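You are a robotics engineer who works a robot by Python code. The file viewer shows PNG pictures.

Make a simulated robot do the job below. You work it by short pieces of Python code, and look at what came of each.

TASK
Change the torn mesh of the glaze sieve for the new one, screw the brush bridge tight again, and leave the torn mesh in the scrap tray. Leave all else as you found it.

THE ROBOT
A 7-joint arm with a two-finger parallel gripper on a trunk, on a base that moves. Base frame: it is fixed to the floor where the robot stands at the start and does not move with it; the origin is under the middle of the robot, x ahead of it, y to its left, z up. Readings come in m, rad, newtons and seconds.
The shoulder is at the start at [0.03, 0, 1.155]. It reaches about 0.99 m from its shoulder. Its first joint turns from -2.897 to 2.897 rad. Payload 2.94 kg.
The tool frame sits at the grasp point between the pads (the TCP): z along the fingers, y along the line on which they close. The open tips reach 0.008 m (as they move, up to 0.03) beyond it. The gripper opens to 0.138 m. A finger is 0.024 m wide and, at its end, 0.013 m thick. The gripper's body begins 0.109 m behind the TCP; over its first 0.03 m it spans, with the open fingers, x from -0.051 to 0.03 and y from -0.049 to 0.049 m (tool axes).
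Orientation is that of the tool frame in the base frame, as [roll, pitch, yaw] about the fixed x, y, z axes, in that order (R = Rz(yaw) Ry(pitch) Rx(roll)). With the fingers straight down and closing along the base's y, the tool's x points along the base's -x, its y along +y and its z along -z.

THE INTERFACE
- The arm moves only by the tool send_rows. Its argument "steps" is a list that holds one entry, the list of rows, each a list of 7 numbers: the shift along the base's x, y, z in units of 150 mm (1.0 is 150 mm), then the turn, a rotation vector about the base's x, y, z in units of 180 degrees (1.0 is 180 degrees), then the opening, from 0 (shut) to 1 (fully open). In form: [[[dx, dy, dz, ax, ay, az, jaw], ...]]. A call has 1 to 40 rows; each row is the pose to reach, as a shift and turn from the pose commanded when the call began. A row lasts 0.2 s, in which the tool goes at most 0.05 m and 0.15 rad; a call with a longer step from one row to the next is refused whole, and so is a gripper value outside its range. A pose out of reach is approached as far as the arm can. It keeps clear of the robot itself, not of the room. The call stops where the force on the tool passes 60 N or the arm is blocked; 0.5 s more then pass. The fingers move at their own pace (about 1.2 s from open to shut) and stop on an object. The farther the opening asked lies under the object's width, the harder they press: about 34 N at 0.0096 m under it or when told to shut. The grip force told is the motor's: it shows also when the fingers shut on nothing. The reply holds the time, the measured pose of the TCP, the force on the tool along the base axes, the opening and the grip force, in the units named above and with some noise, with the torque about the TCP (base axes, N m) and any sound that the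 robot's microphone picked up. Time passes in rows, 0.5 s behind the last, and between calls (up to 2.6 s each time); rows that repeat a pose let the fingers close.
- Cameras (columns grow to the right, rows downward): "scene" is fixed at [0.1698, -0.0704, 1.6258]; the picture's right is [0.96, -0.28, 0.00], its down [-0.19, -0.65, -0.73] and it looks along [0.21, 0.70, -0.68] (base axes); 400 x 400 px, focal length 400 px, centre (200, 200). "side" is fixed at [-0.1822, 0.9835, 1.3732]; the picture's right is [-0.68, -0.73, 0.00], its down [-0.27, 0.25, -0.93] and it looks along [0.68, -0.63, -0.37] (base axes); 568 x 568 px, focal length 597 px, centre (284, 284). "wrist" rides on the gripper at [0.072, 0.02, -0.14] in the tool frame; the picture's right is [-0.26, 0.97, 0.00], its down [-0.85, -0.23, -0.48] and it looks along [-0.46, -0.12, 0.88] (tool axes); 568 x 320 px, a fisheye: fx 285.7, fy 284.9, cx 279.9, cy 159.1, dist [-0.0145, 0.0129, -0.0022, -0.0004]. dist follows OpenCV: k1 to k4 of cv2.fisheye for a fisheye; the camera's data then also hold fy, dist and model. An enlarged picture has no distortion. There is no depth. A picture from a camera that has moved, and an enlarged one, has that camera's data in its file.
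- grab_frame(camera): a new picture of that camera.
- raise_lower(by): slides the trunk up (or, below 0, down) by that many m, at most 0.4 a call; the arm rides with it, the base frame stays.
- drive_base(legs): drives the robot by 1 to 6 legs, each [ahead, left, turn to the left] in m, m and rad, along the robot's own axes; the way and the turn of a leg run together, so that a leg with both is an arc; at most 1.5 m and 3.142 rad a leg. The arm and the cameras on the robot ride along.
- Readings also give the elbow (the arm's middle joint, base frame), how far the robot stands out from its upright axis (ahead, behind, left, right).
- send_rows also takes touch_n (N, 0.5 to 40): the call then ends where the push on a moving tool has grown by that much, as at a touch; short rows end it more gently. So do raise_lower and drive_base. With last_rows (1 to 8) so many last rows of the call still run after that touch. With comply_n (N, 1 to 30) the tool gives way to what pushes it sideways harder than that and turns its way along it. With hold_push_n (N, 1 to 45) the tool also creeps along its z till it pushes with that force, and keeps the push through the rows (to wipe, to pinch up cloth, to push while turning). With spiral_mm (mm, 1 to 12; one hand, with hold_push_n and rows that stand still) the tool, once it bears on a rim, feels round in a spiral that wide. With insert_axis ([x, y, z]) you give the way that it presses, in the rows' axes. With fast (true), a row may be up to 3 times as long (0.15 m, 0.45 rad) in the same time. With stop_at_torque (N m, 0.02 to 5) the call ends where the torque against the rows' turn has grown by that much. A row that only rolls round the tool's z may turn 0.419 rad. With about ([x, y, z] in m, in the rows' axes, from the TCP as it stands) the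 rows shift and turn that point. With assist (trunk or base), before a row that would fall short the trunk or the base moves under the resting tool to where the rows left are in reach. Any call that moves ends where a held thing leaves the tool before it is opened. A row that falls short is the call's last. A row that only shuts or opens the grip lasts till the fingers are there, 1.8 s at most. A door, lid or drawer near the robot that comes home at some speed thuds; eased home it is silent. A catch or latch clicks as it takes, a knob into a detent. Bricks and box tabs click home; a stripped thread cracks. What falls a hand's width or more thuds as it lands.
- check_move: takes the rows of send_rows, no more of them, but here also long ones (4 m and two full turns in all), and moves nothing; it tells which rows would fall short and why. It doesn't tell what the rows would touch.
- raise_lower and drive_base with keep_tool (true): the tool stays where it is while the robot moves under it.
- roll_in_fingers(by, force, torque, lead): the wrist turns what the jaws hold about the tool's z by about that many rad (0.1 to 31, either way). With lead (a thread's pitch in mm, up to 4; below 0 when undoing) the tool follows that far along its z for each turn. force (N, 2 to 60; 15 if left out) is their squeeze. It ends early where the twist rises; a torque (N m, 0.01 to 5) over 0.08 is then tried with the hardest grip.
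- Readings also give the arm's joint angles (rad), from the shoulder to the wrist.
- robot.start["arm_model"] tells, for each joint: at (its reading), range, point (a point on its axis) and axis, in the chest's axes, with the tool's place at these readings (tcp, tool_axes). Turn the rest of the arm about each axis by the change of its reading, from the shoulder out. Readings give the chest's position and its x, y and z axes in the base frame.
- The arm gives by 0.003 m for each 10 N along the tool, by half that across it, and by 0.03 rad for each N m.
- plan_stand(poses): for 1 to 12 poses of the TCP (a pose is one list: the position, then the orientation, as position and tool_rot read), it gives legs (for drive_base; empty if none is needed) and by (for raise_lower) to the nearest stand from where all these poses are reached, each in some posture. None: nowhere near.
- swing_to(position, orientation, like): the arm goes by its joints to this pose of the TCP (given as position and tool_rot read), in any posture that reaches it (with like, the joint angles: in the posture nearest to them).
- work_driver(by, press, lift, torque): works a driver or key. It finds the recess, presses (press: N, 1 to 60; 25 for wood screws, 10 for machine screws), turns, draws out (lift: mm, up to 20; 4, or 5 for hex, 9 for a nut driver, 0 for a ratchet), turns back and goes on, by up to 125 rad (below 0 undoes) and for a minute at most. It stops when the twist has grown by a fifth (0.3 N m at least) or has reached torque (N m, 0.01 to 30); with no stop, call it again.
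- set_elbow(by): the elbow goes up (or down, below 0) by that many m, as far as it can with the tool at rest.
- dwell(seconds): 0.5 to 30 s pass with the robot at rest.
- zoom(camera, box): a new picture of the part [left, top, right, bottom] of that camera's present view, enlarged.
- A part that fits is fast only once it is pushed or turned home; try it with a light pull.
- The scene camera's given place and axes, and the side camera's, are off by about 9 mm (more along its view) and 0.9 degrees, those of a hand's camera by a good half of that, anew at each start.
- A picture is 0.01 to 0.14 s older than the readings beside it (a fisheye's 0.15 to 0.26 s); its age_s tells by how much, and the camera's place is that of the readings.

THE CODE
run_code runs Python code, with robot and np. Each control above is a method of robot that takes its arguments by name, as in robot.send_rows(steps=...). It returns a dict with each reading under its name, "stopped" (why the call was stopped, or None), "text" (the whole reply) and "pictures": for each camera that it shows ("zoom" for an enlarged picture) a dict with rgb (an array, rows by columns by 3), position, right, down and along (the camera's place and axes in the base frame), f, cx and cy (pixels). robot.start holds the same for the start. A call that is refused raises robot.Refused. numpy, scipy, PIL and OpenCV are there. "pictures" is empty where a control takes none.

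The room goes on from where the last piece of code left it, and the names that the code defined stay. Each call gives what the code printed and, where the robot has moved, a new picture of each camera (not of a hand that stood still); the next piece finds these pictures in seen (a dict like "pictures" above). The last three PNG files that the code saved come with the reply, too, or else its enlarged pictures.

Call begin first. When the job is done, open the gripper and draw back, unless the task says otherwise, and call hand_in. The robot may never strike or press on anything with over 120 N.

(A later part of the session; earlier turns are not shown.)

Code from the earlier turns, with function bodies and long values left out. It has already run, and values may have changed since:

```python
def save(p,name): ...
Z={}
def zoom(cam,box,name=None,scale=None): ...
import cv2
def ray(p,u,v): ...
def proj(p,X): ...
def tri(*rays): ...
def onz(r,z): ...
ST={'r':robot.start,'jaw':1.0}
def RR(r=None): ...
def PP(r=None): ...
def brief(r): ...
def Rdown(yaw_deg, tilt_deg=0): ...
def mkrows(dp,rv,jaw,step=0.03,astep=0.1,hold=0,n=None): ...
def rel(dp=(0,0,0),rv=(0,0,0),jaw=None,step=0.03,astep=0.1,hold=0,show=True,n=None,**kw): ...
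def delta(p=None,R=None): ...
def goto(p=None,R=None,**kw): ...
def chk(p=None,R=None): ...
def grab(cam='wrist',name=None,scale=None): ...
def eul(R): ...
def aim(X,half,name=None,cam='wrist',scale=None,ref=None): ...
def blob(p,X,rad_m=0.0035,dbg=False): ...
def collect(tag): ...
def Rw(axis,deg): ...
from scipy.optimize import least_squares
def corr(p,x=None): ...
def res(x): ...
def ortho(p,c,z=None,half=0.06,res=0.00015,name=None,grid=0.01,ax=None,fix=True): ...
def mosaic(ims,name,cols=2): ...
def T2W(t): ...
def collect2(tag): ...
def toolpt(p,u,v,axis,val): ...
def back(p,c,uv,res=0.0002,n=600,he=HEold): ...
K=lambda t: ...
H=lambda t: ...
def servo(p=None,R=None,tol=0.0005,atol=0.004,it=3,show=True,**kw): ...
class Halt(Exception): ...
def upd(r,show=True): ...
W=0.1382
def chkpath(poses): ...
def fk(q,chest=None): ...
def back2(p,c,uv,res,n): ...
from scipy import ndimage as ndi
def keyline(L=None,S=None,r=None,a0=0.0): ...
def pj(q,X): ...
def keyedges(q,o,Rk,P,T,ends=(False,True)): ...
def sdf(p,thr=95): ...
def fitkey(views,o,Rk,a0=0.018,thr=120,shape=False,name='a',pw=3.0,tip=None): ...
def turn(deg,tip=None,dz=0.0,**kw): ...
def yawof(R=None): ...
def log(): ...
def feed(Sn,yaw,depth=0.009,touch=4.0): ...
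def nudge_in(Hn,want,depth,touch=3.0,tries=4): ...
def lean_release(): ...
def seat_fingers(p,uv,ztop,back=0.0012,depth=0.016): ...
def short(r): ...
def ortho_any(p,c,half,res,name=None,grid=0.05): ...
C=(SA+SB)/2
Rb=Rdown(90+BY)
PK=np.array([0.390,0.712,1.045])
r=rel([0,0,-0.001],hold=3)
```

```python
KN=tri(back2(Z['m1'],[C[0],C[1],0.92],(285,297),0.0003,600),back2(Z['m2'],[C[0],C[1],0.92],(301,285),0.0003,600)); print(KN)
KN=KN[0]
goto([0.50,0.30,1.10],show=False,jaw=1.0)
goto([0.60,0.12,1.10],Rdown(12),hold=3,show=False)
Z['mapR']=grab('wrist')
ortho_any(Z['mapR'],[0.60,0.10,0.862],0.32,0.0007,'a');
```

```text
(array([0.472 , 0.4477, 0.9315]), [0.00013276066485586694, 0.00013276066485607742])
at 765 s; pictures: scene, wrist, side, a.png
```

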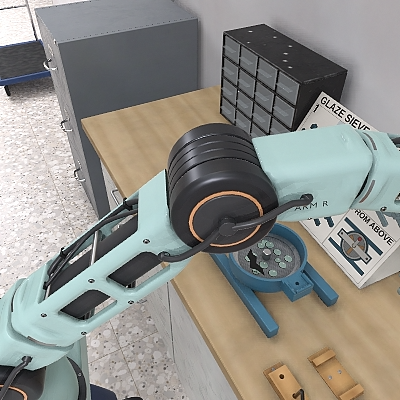

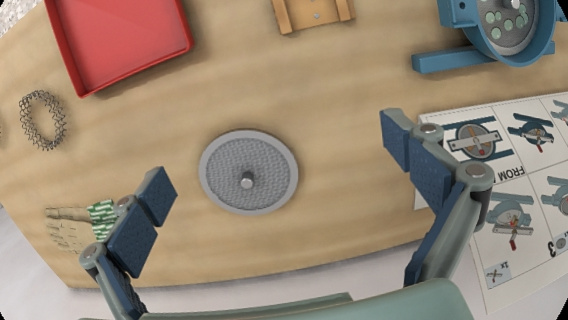

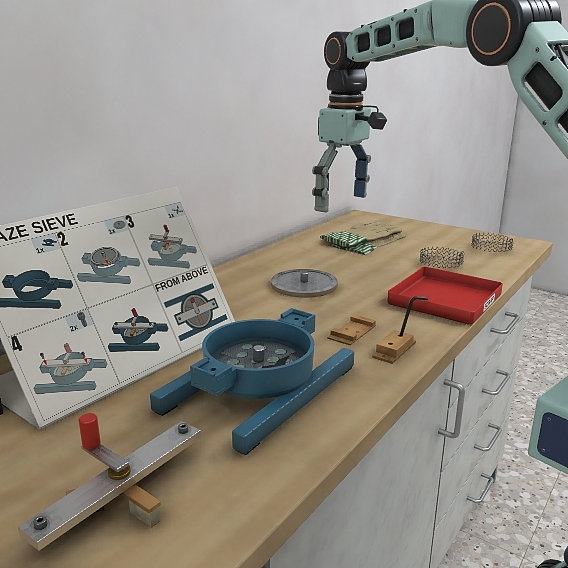

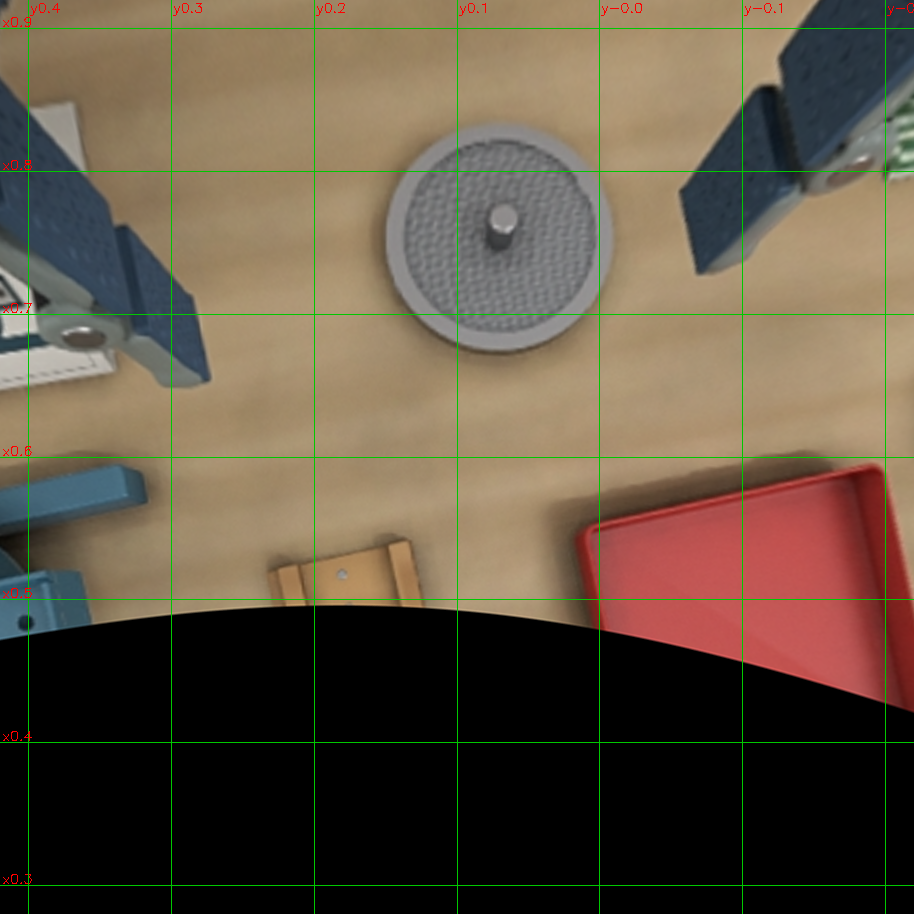

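```python
Rv=Rdown(12)
goto([0.50,0.32,1.08],Rv,jaw=0.03/W,show=False)
goto([KN[0],KN[1],1.02],Rv,show=False)
goto([KN[0],KN[1],0.972],Rv,step=0.015,hold=3)
p=aim(KN,55,'a',scale=1.2)
print(proj(corr(p),KN)*1.2)
```

```text
t 769.9 pos [0.4688 0.4482 0.9723] rot [-3.142  0.002 -2.928] F [0.7, -0.8, 0.0] T [-0.03, 0.01, 0.02] w 0.0297 gf 0.1 stop None
   q [-0.429, 0.597, 0.026, 1.63, -0.019, 0.911, 0.248] elbow [0.2019, 0.315, 1.4297]
[285.757  379.9043]
at 770 s; pictures: scene, wrist, side, a.png
```

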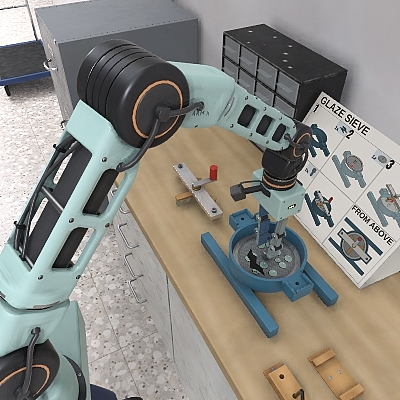

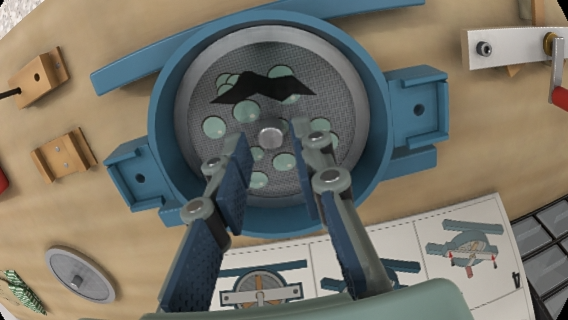

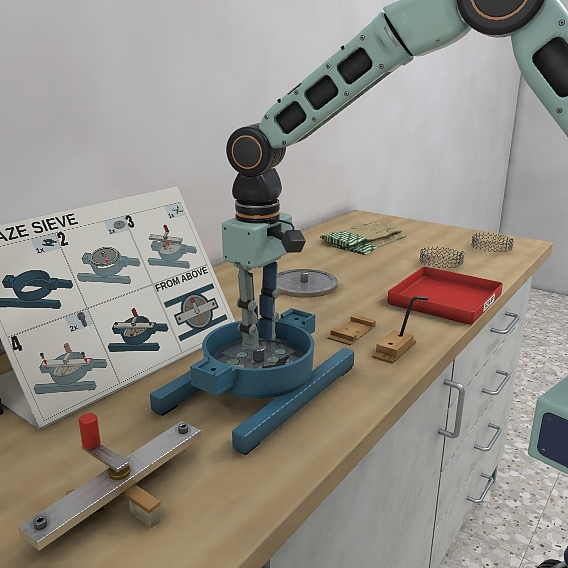

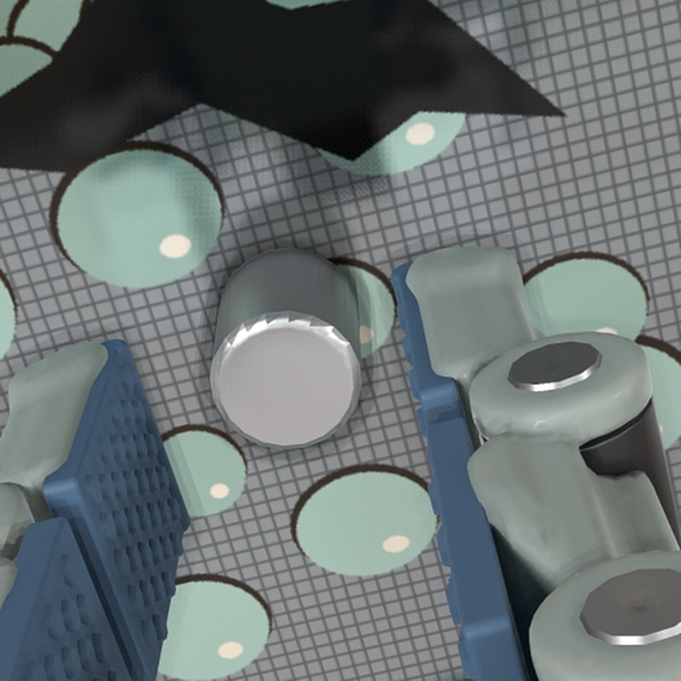

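```python
Kn=onz(ray(corr(p),286/1.2,384/1.2),KN[2]); tgt=Kn-0.001*Rv[:,1]; tgt[2]=0.9435
dp,_=delta(tgt+[0,0,0.012]); rel(dp,step=0.004,hold=1,show=False)
dp,_=delta(tgt); rel([dp[0]*0.7,dp[1]*0.7,dp[2]],step=0.001,touch_n=3.0)
rel(jaw=0.022/W,hold=1,show=False)
rel(jaw=0,hold=4)
M0=(PP(),RR()); Z['m_w0']=grab('wrist')
r=rel([0,0,0.012],step=0.001,touch_n=6.0,hold=2); print(r.get('mean force'))
zoom('side',[190,300,330,400],'b',1.5);
```

```text
t 774.1 pos [0.473  0.4468 0.946 ] rot [-3.142  0.002 -2.928] F [-0.5, -0.5, -0.1] T [0.01, 0.0, 0.01] w 0.0297 gf 0.0 stop None
   q [-0.428, 0.648, 0.024, 1.635, -0.021, 0.855, 0.246] elbow [0.2128, 0.3208, 1.4199]
t 776.5 pos [0.473  0.4468 0.9458] rot [-3.142  0.002 -2.928] F [-0.3, -0.1, 0.5] T [-0.03, -0.03, 0.0] w 0.0179 gf 33.9 stop None
   q [-0.428, 0.649, 0.024, 1.635, -0.021, 0.855, 0.246] elbow [0.2128, 0.3208, 1.4199]
t 779.5 pos [0.474  0.4471 0.9561] rot [-3.142  0.002 -2.928] F [-0.3, 0.8, -2.2] T [-0.02, 0.01, -0.02] w 0.0179 gf 33.9 stop None
   q [-0.424, 0.632, 0.026, 1.627, -0.021, 0.881, 0.243] elbow [0.2116, 0.3167, 1.4229]
[0.19, -0.24, -1.65]
at 780 s; pictures: scene, wrist, side, b.png
```

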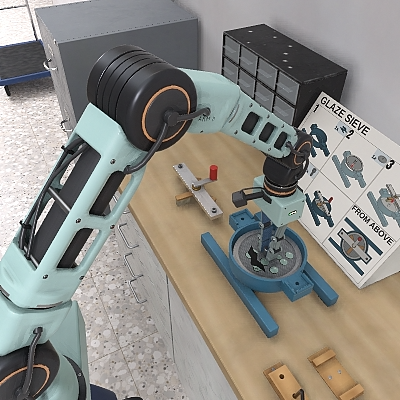

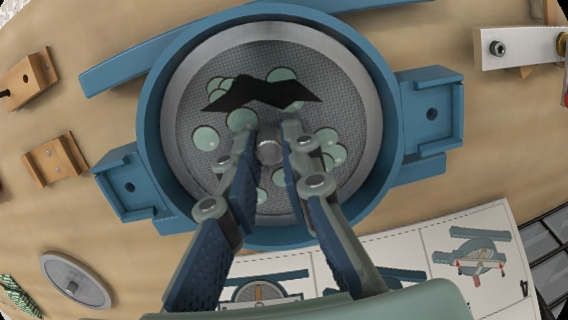

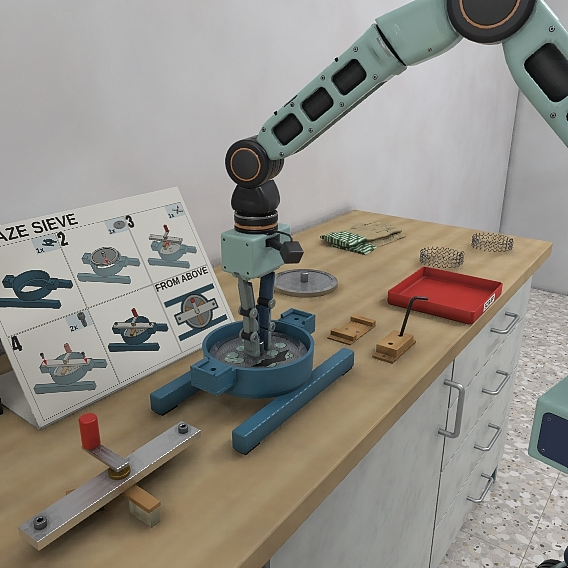

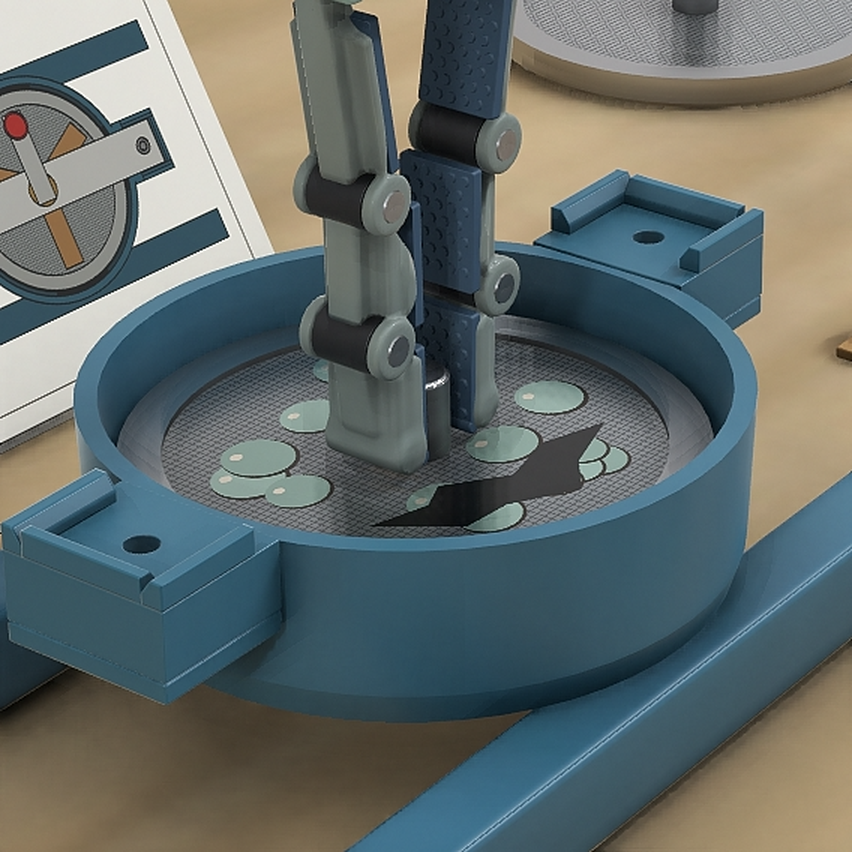

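```python
r=rel([0,0,0.058],step=0.003,touch_n=5.0,hold=1); assert not r['stopped']
goto([0.56,0.26,1.014],step=0.02,show=False)
goto([0.64,0.225,1.0],step=0.02,show=False)
goto([0.64,0.225,0.918],step=0.012,hold=1)
r=rel([0,0,-0.025],step=0.001,touch_n=2.5)
upd(robot.dwell(seconds=0.8)); print(ST['r'].get('mean force'))
zoom('side',[250,250,380,380],'b',1.5);
```

```text
t 783.9 pos [0.473  0.4474 1.0152] rot [-3.142  0.002 -2.928] F [-0.5, 0.6, -2.1] T [-0.02, -0.01, -0.02] w 0.0179 gf 34.0 stop None
   q [-0.424, 0.55, 0.028, 1.576, -0.019, 1.012, 0.244] elbow [0.1894, 0.3089, 1.4424]
t 789.8 pos [0.6403 0.2259 0.9184] rot [-3.142  0.002 -2.928] F [0.5, 0.2, -2.0] T [0.0, 0.03, 0.0] w 0.0179 gf 34.2 stop None
   q [-0.028, 0.997, -0.03, 1.049, 0.028, 1.094, -0.216] elbow [0.3083, 0.2263, 1.3191]
t 794.3 pos [0.6403 0.2259 0.9011] rot [-3.142  0.002 -2.928] F [0.8, 0.0, 0.0] T [-0.01, 0.0, -0.01] w 0.0179 gf 33.6 stop stopped in row 20: the force on the tool changed by as much as was asked; the commanded pose now lies on the row's line, as far along as the tool got
   q [-0.026, 1.023, -0.028, 1.051, 0.028, 1.065, -0.218] elbow [0.3161, 0.2262, 1.312]
t 795.1 pos [0.6403 0.2259 0.9011] rot [-3.142  0.002 -2.928] F [-0.9, -0.5, -0.1] T [0.01, 0.0, 0.02] w 0.0179 gf 33.6 stop None
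   q [-0.026, 1.023, -0.028, 1.051, 0.028, 1.065, -0.218] elbow [0.3161, 0.2262, 1.312]
[-0.2, -0.02, 0.11]
at 795 s; pictures: scene, wrist, side, b.png
```

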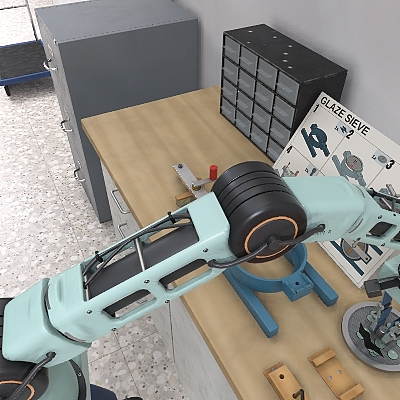

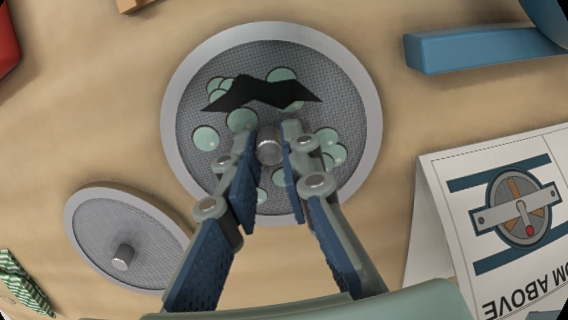

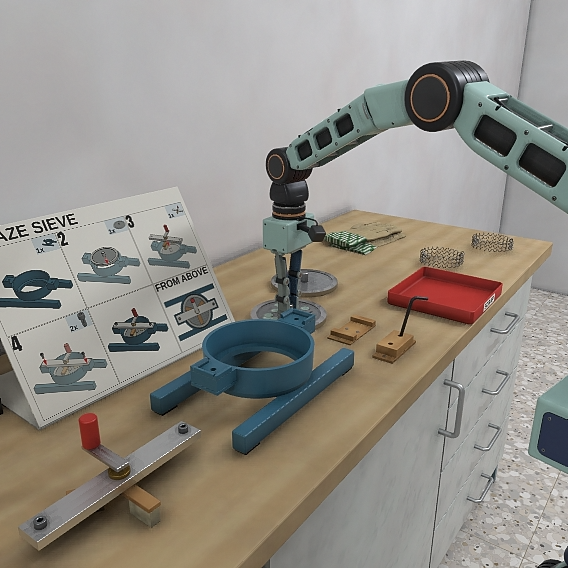

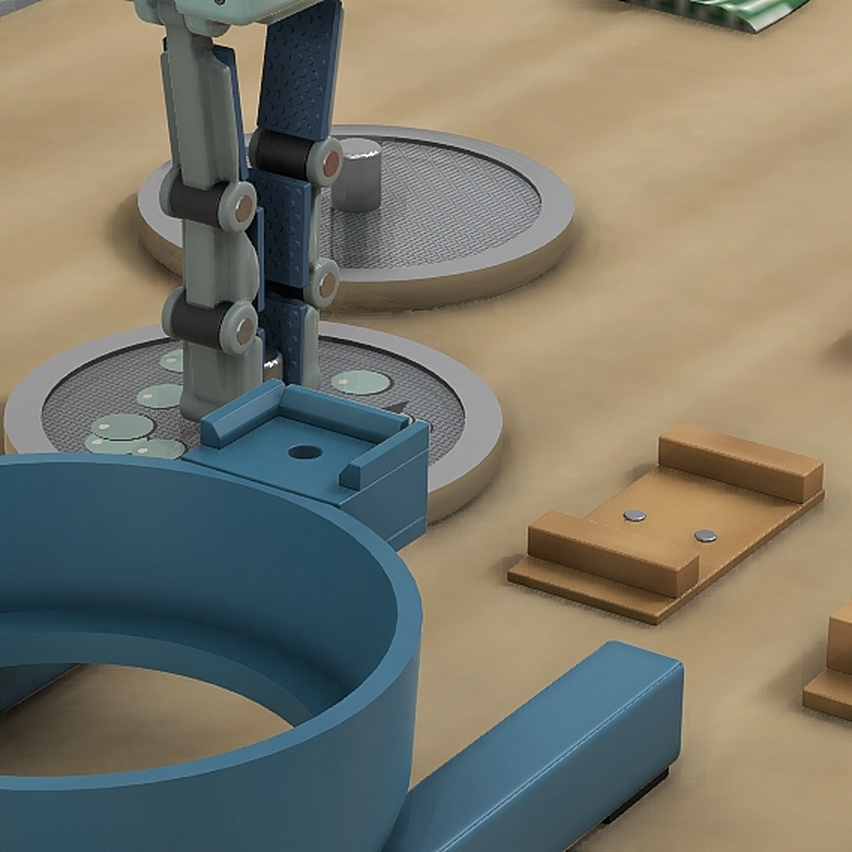

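```python
TORN=PP().copy()
rel(jaw=0.03/W,hold=3,show=False)
rel([0,0,0.04],step=0.01,show=False)
goto([0.58,0.22,1.04],show=False)
r=upd(robot.drive_base(legs=[[0.082,-0.22,0.0]])); print(r['robot x, y, heading'],r['chest position'])
NM=np.array([0.752,0.07,0.8868])
chk([NM[0],NM[1],0.90],Rv)
goto([NM[0]-0.01,NM[1],0.97],Rv,show=False)
goto([NM[0],NM[1],0.93],Rv,step=0.012,hold=3)
p=aim(NM,55,'a',scale=1.2)
print(proj(corr(p),NM)*1.2)
```

```text
t 801.4 pos [ 0.6627 -0.0069  1.0405] rot [-3.142  0.002 -2.93 ] F [0.4, 0.0, 0.7] T [0.0, 0.01, -0.04] w 0.03 gf 0.0 stop None
   q [-0.023, 0.675, -0.03, 1.285, 0.021, 1.178, -0.223] elbow [0.3238, -0.0033, 1.4149]
[0.0396, -0.0062, 0.001] [0.0408, -0.0073, 1.1531]
every row is in reach
t 804.3 pos [0.7547 0.0707 0.9282] rot [-3.141  0.003 -2.93 ] F [0.4, 0.1, 0.4] T [-0.01, 0.01, 0.03] w 0.03 gf 0.1 stop None
   q [-0.124, 1.14, -0.017, 0.733, 0.017, 1.265, -0.105] elbow [0.4064, 0.036, 1.2741]
[287.6926 381.1132]
at 804 s; pictures: scene, wrist, side, a.png
```

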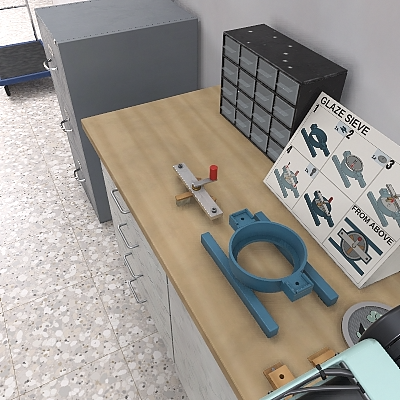

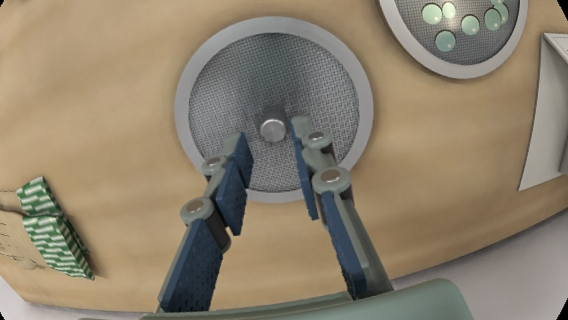

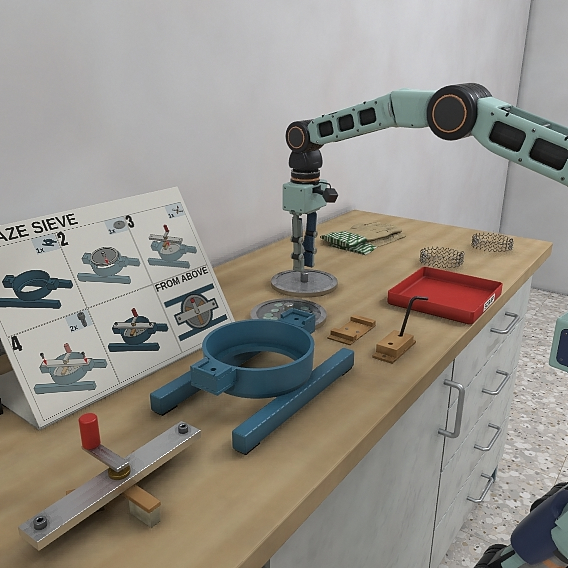

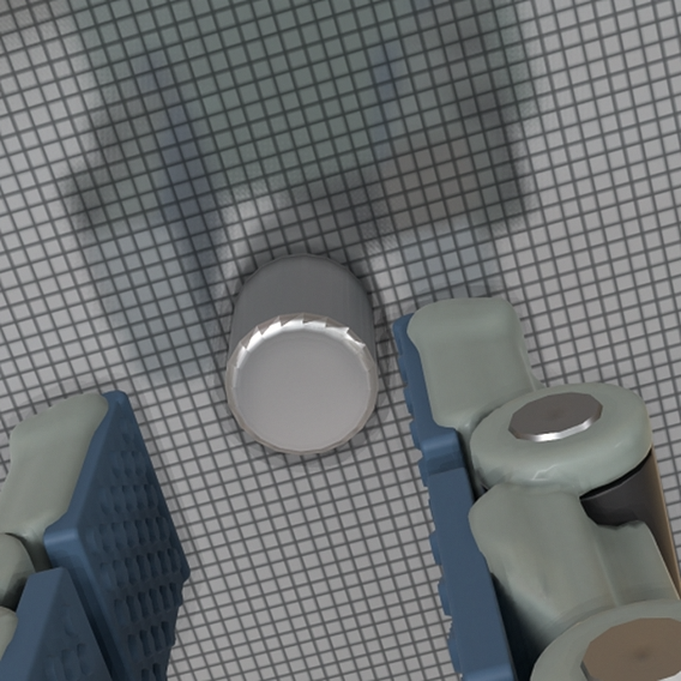

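```python
def knob_fit(p,u0,u1,vc,D=0.018):
    q=corr(p); _,d0=ray(q,u0,vc); o,d1=ray(q,u1,vc); ang=np.arccos(d0@d1); o,d=ray(q,(u0+u1)/2,vc); return o+d*(D/2)/np.sin(ang/2)
print(knob_fit(p,225/1.2,378/1.2,388/1.2))
Kn=onz(ray(corr(p),302/1.2,388/1.2),NM[2]); print(Kn); tgt=Kn-0.001*Rv[:,1]; tgt[2]=0.900
dp,_=delta(tgt+[0,0,0.012]); rel(dp,step=0.004,hold=1,show=False)
dp,_=delta(tgt); rel([dp[0]*0.7,dp[1]*0.7,dp[2]],step=0.001,touch_n=2.5)
rel(jaw=0.022/W,hold=1,show=False)
rel(jaw=0,hold=4)
N0=(PP(),RR()); Z['n_w0']=grab('wrist')
r=rel([0,0,0.01],step=0.002,hold=2); print(r.get('mean force'))
Z['n_w1']=grab('wrist')
mosaic([cv2.resize(Z[k]['rgb'][:250,140:410],None,fx=2,fy=2,interpolation=cv2.INTER_CUBIC) for k in ['m_w0','n_w1']],'a')
```

```text
[0.7515 0.0717 0.8903]
[0.753  0.0717 0.8868]
t 809.0 pos [0.7528 0.0708 0.9011] rot [-3.141  0.003 -2.93 ] F [-0.3, 0.4, -0.8] T [0.01, 0.01, 0.05] w 0.03 gf 0.0 stop None
   q [-0.124, 1.171, -0.017, 0.757, 0.017, 1.211, -0.103] elbow [0.4134, 0.0333, 1.2627]
t 811.4 pos [0.7527 0.0709 0.9009] rot [-3.141  0.003 -2.93 ] F [-0.2, -0.4, -0.2] T [0.09, 0.02, -0.01] w 0.0183 gf 33.7 stop None
   q [-0.124, 1.171, -0.017, 0.757, 0.017, 1.21, -0.103] elbow [0.4134, 0.0333, 1.2627]
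t 812.9 pos [0.7537 0.0705 0.9095] rot [-3.141  0.003 -2.93 ] F [0.1, -0.4, -0.9] T [-0.01, -0.03, 0.0] w 0.0183 gf 33.9 stop None
   q [-0.124, 1.157, -0.017, 0.754, 0.017, 1.227, -0.103] elbow [0.4151, 0.0337, 1.2646]
[0.29, 0.46, -1.79]
at 813 s; pictures: scene, wrist, side, a.png
```

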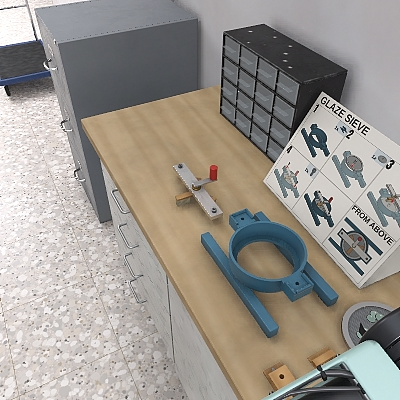

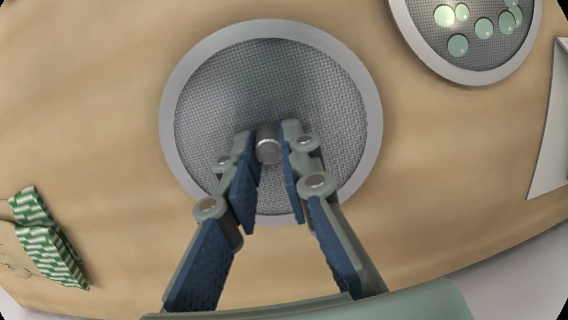

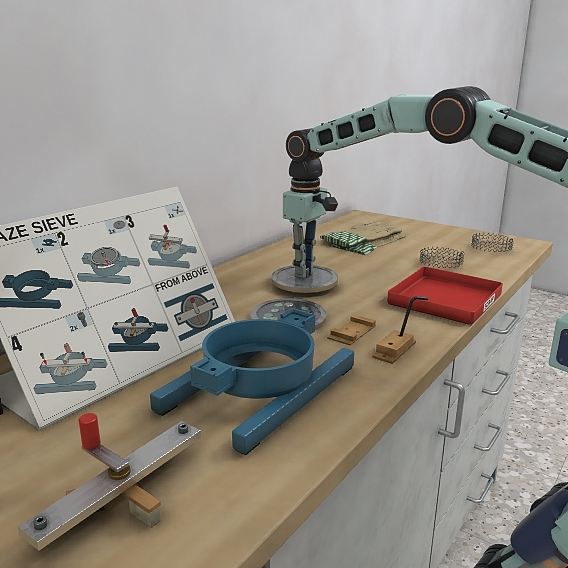

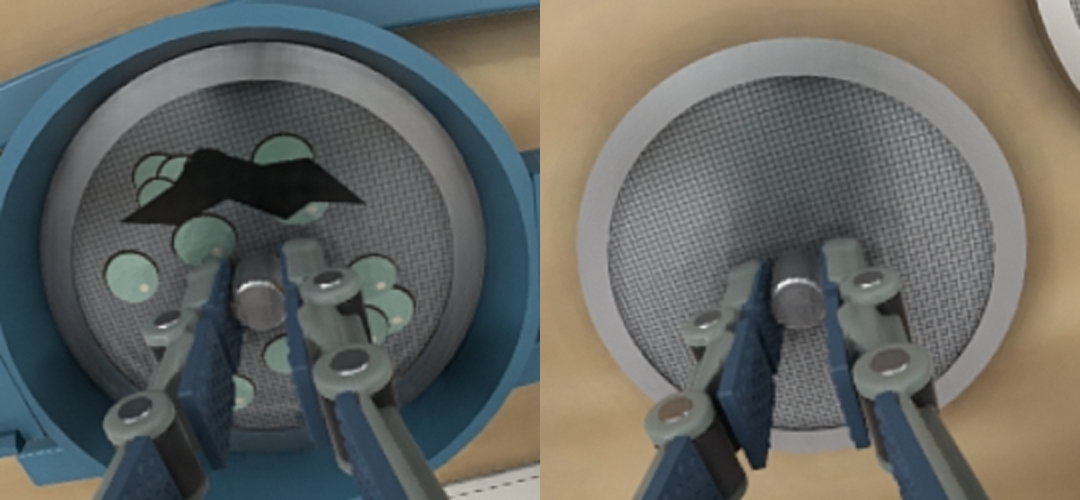

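```python
goto([0.73,0.08,0.96],step=0.015,show=False)
goto([0.60,0.20,1.02],step=0.02,show=False)
goto([0.54,0.30,1.025],step=0.02,show=False)
goto([C[0],C[1],1.025],Rv,step=0.02,show=False)
goto([C[0]+0.001,C[1],1.0],Rv,step=0.008,hold=3)
Z['n_w2']=grab('wrist')
def ring(p,c,R0,angs,dr=0.006,sign=None):
    # strongest colour edge along radial lines in the plane z=c[2]
    q=corr(p); img=p['rgb'].astype(np.float32); pts=[]
    rs=np.arange(R0-dr,R0+dr,0.0001)
    for a in np.radians(angs):
        e=np.array([np.cos(a),np.sin(a),0]); uv=np.array([proj(q,np.array(c)+r*e) for r in rs])
        if uv[:,1].min()<1 or uv[:,1].max()>img.shape[0]-2 or uv[:,0].min()<1 or uv[:,0].max()>img.shape[1]-2: continue
        v=np.stack([ndi.map_coordinates(img[...,k],[uv[:,1],uv[:,0]],order=1) for k in range(3)],1)
        g=np.linalg.norm(ndi.gaussian_filter1d(v,4,axis=0,order=1),axis=1) if sign is None else sign*ndi.gaussian_filter1d(v[:,2]-v[:,0],4,order=1)
        pts.append((np.array(c)+rs[g.argmax()]*e)[:2])
    pts=np.array(pts)
    s_=least_squares(lambda x:(np.linalg.norm(pts-x[:2],axis=1)-x[2])*1000,np.r_[c[:2],R0],loss='soft_l1',f_scale=0.2,x_scale=0.001)
    return s_.x,np.median(np.abs(s_.fun)),len(pts)
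zr=PP()[2]-0.032
a1=ortho_any(Z['n_w2'],[C[0],C[1],zr],0.13,0.0004); a2=ortho_any(Z['n_w2'],[C[0],C[1],0.9455],0.13,0.0004)
mosaic([a1,a2],'a')
zoom('side',[190,290,330,400],'b',1.5);
```

```text
t 821.6 pos [0.4725 0.4477 1.0003] rot [-3.139  0.006 -2.938] F [-0.5, -0.2, -1.7] T [-0.01, -0.03, 0.02] w 0.0183 gf 33.7 stop None
   q [-0.827, 0.764, 0.044, 1.244, -0.04, 1.127, 0.67] elbow [0.2578, 0.1927, 1.39]
at 822 s; pictures: scene, wrist, side, a.png, b.png
```

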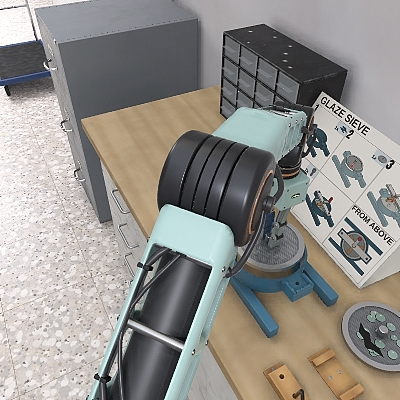

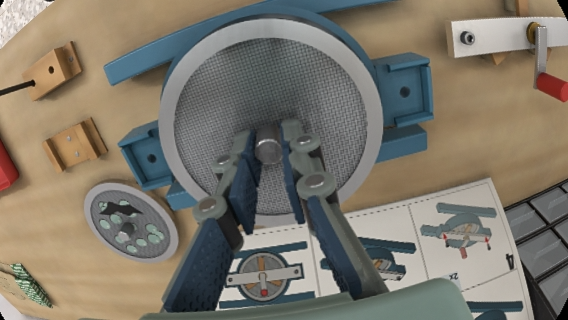

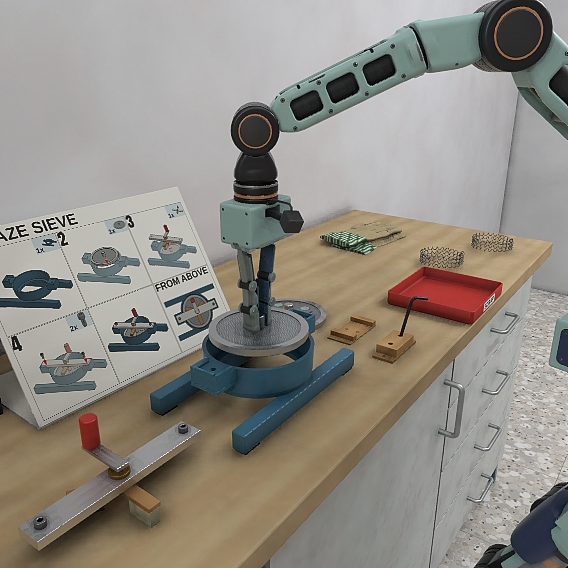

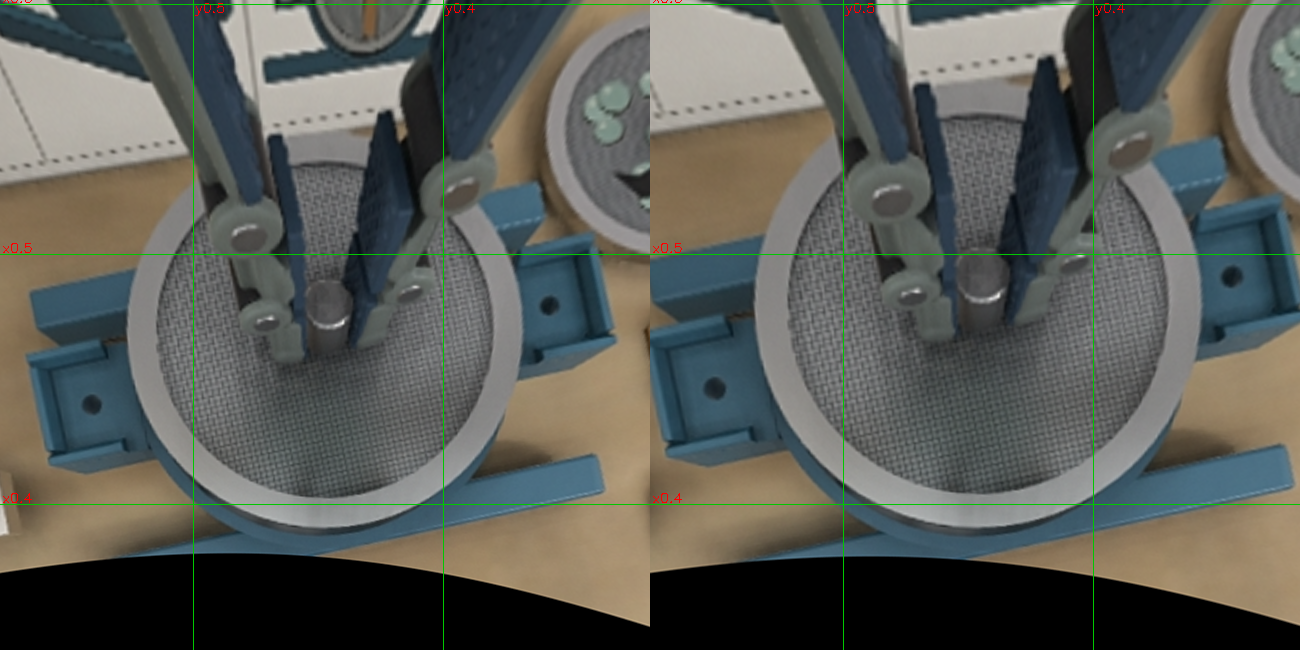

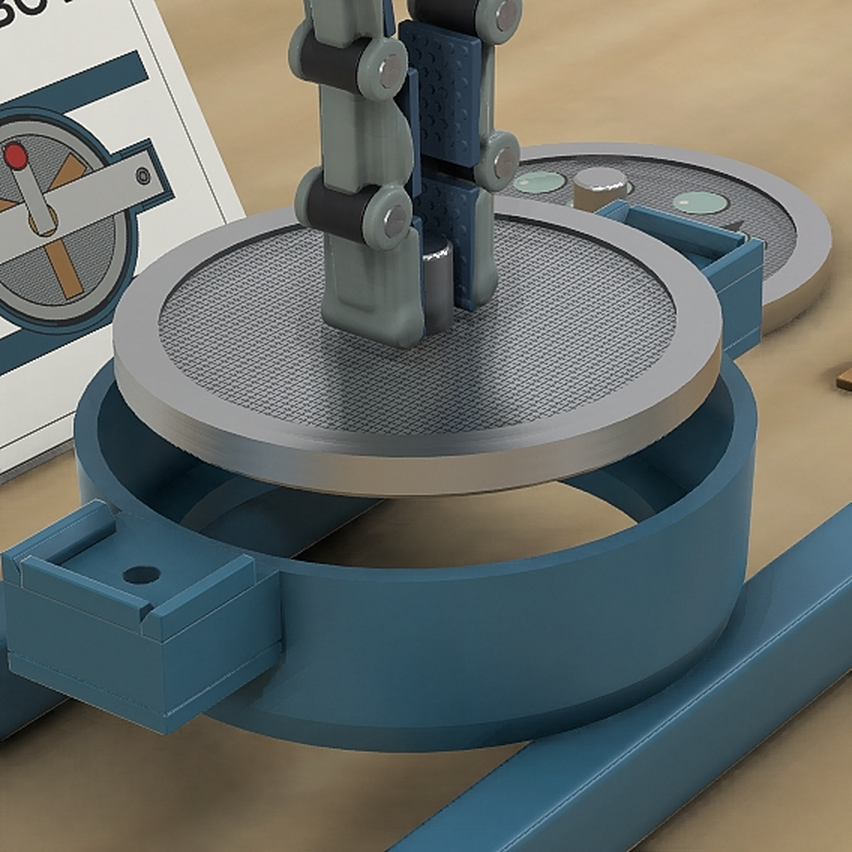

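```python
r=rel([-0.001,0.0008,-0.04],step=0.002,touch_n=3.0)
assert not r['stopped']
r=rel([0,0,-0.022],step=0.0008,touch_n=3.0)
upd(robot.dwell(seconds=0.8)); print(ST['r'].get('mean force'))
zoom('side',[190,300,330,400],'b',1.5);
```

```text
t 826.1 pos [0.472  0.4483 0.9597] rot [-3.14   0.004 -2.938] F [0.2, -0.4, -1.4] T [-0.01, -0.01, -0.01] w 0.0183 gf 33.7 stop None
   q [-0.831, 0.813, 0.044, 1.281, -0.042, 1.045, 0.675] elbow [0.2614, 0.2032, 1.3749]
t 828.4 pos [0.4723 0.4476 0.9546] rot [-3.141  0.009 -2.939] F [1.9, -0.9, -1.8] T [-0.01, -0.05, 0.01] w 0.0183 gf 33.8 stop stopped in row 9: the force on the tool changed by as much as was asked; the commanded pose now lies on the row's line, as far along as the tool got
   q [-0.833, 0.817, 0.042, 1.288, -0.044, 1.033, 0.679] elbow [0.2642, 0.2053, 1.3757]
t 829.2 pos [0.4723 0.4476 0.9546] rot [-3.139  0.009 -2.939] F [2.4, -0.6, -2.2] T [0.01, -0.1, -0.05] w 0.0183 gf 34.0 stop None
   q [-0.833, 0.817, 0.042, 1.288, -0.044, 1.033, 0.679] elbow [0.2642, 0.2053, 1.3757]
[2.62, -0.78, -1.48]
at 829 s; pictures: scene, wrist, side, b.png
```

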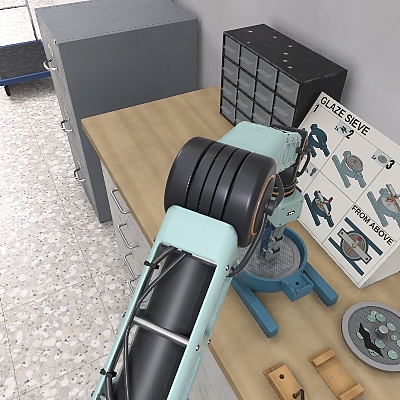

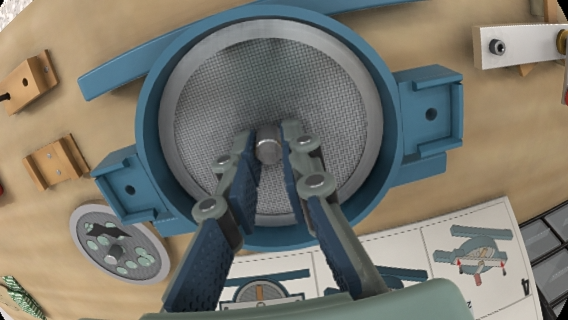

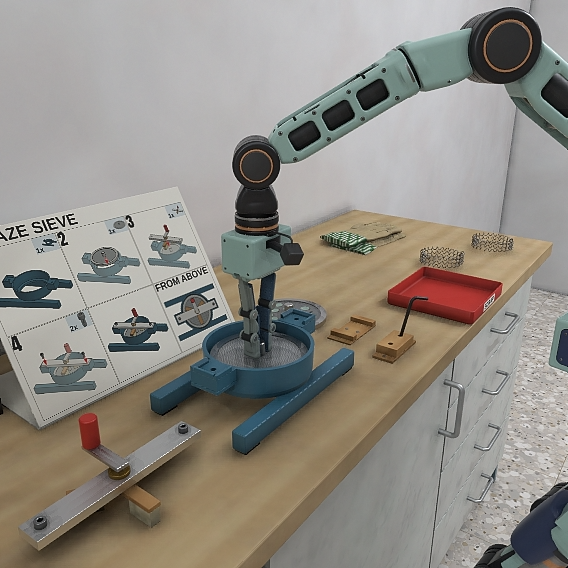

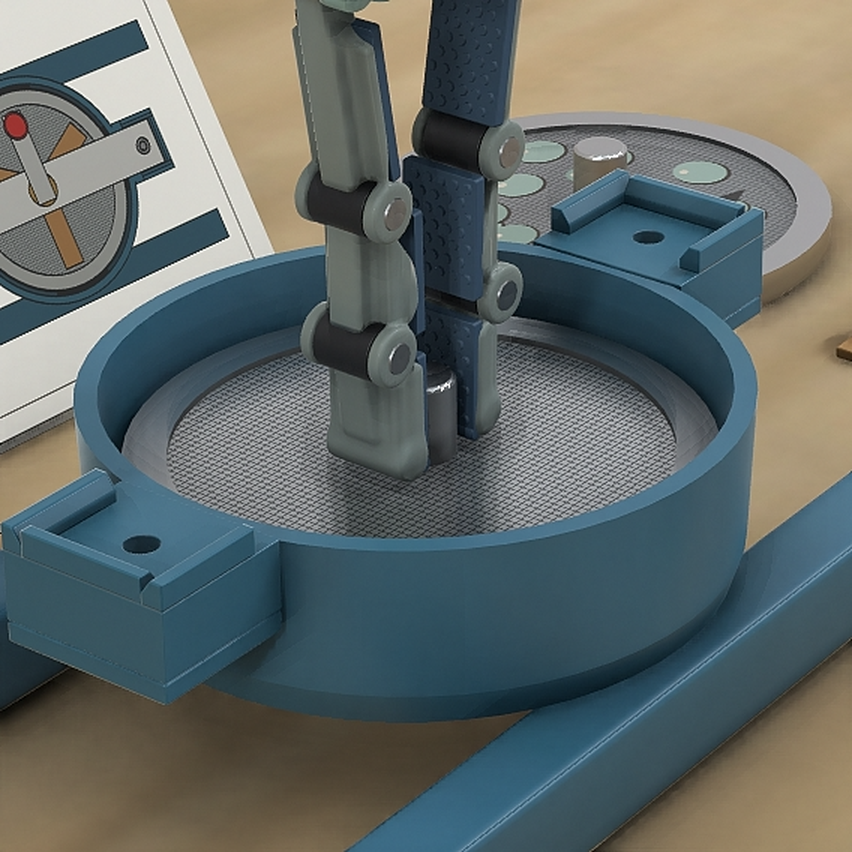

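```python
for k in range(4):
    F=np.array(ST['r'].get('mean force') or ST['r']['force'])
    d=np.r_[F[:2]*0.0005,0]
    rel(d,hold=2,show=False)
    r=rel([0,0,-0.013],step=0.0007,touch_n=3.0,show=False)
    upd(robot.dwell(seconds=0.8),False); print(PP(),ST['r']['mean force'],ST['r']['ft_torque'],r['stopped'] is not None)
    if PP()[2]<0.9465: break
zoom('side',[190,300,330,400],'b',1.5);
```

```text
[0.4715 0.4483 0.9423] [0.46, -0.35, -0.02] [0.06, 0.01, 0.02] False
at 835 s; pictures: scene, wrist, side, b.png
```

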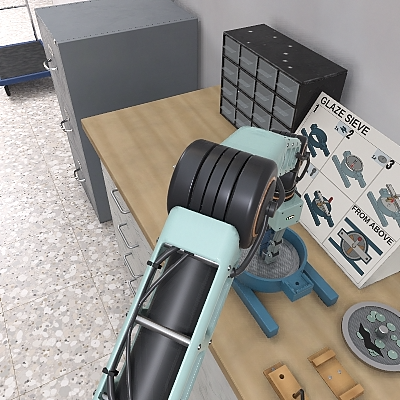

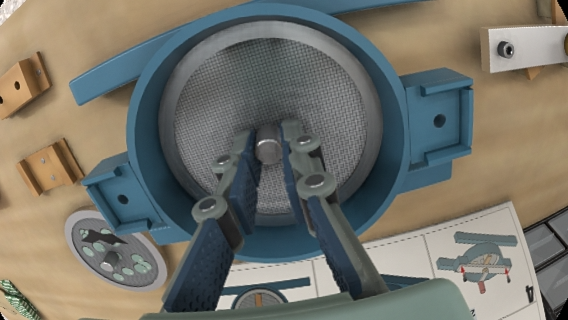

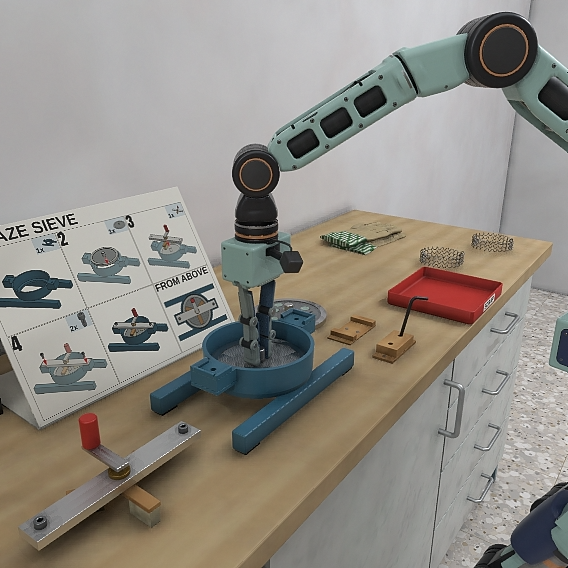

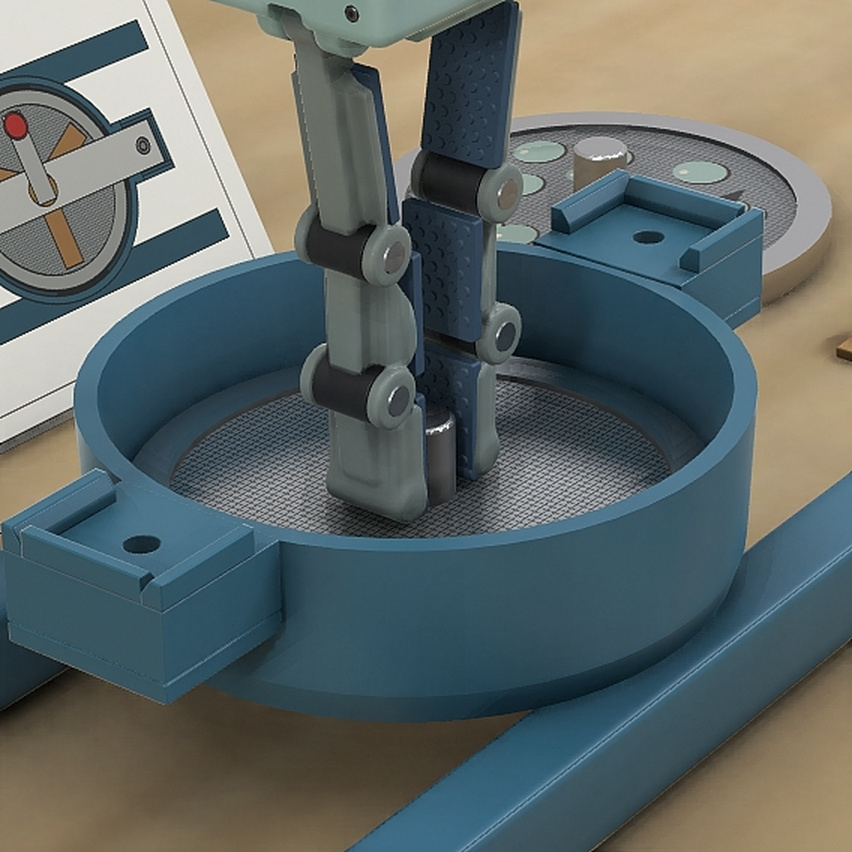

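```python
r=rel([0,0,-0.003],step=0.0005,touch_n=3.5)
rel(jaw=0.03/W,hold=3,show=False)
rel([0,0,0.07],step=0.01,hold=1,show=False)
Z['s_mesh1']=zoom('side',[190,300,330,400])
mosaic([Z['s_mesh0']['rgb'],Z['s_mesh1']['rgb']],'a')
```

```text
t 836.1 pos [0.4715 0.4483 0.9423] rot [ 3.141  0.005 -2.939] F [0.2, 0.4, 0.1] T [0.03, 0.03, 0.03] w 0.0183 gf 34.0 stop stopped in row 4: the force on the tool changed by as much as was asked; the commanded pose now lies on the row's line, as far along as the tool got
   q [-0.829, 0.834, 0.044, 1.29, -0.042, 1.012, 0.675] elbow [0.2695, 0.2028, 1.3694]
at 839 s; pictures: scene, wrist, side, a.png
```

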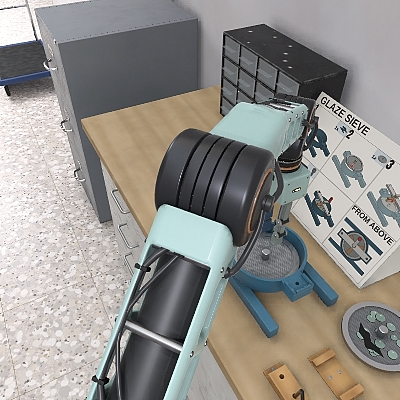

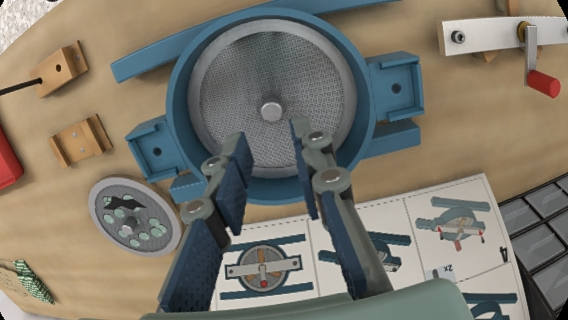

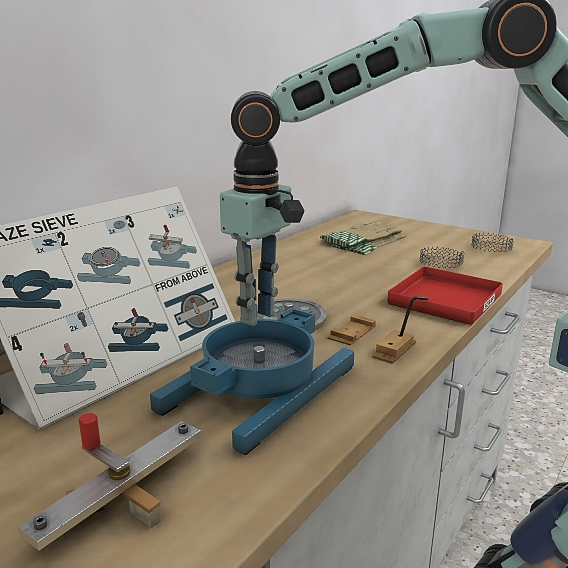

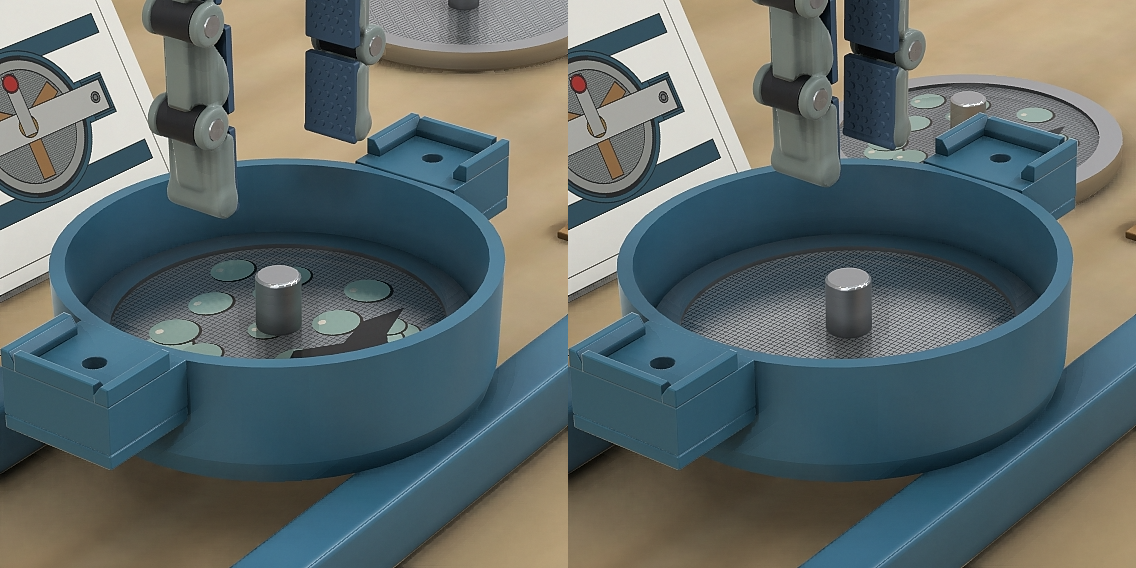

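```python
goto([0.46,0.44,1.08],Rdown(70),jaw=0.05/W,show=False,astep=0.14)
r=upd(robot.drive_base(legs=[[-0.08,0.225,0.0]]),False); print(r['robot x, y, heading'],r['chest position'])
goto([0.39,0.712,1.04],Rb,show=False,astep=0.14)
goto([0.39,0.712,0.975],Rb,step=0.015,hold=3)
Z['bp']=grab('wrist')
im=ortho_any(Z['bp'],[0.385,0.737,0.9065],0.14,0.0003,'a')
```

```text
[-0.0389, 0.2226, 0.0] [-0.0375, 0.2203, 1.1533]
t 847.2 pos [0.3906 0.7141 0.9743] rot [ 3.139  0.    -1.363] F [-0.6, 0.7, -0.3] T [0.01, 0.01, -0.01] w 0.05 gf 0.1 stop None
   q [-0.716, 0.909, 0.353, 1.098, -0.298, 1.183, -0.73] elbow [0.2135, 0.4268, 1.3503]
at 847 s; pictures: scene, wrist, side, a.png
```

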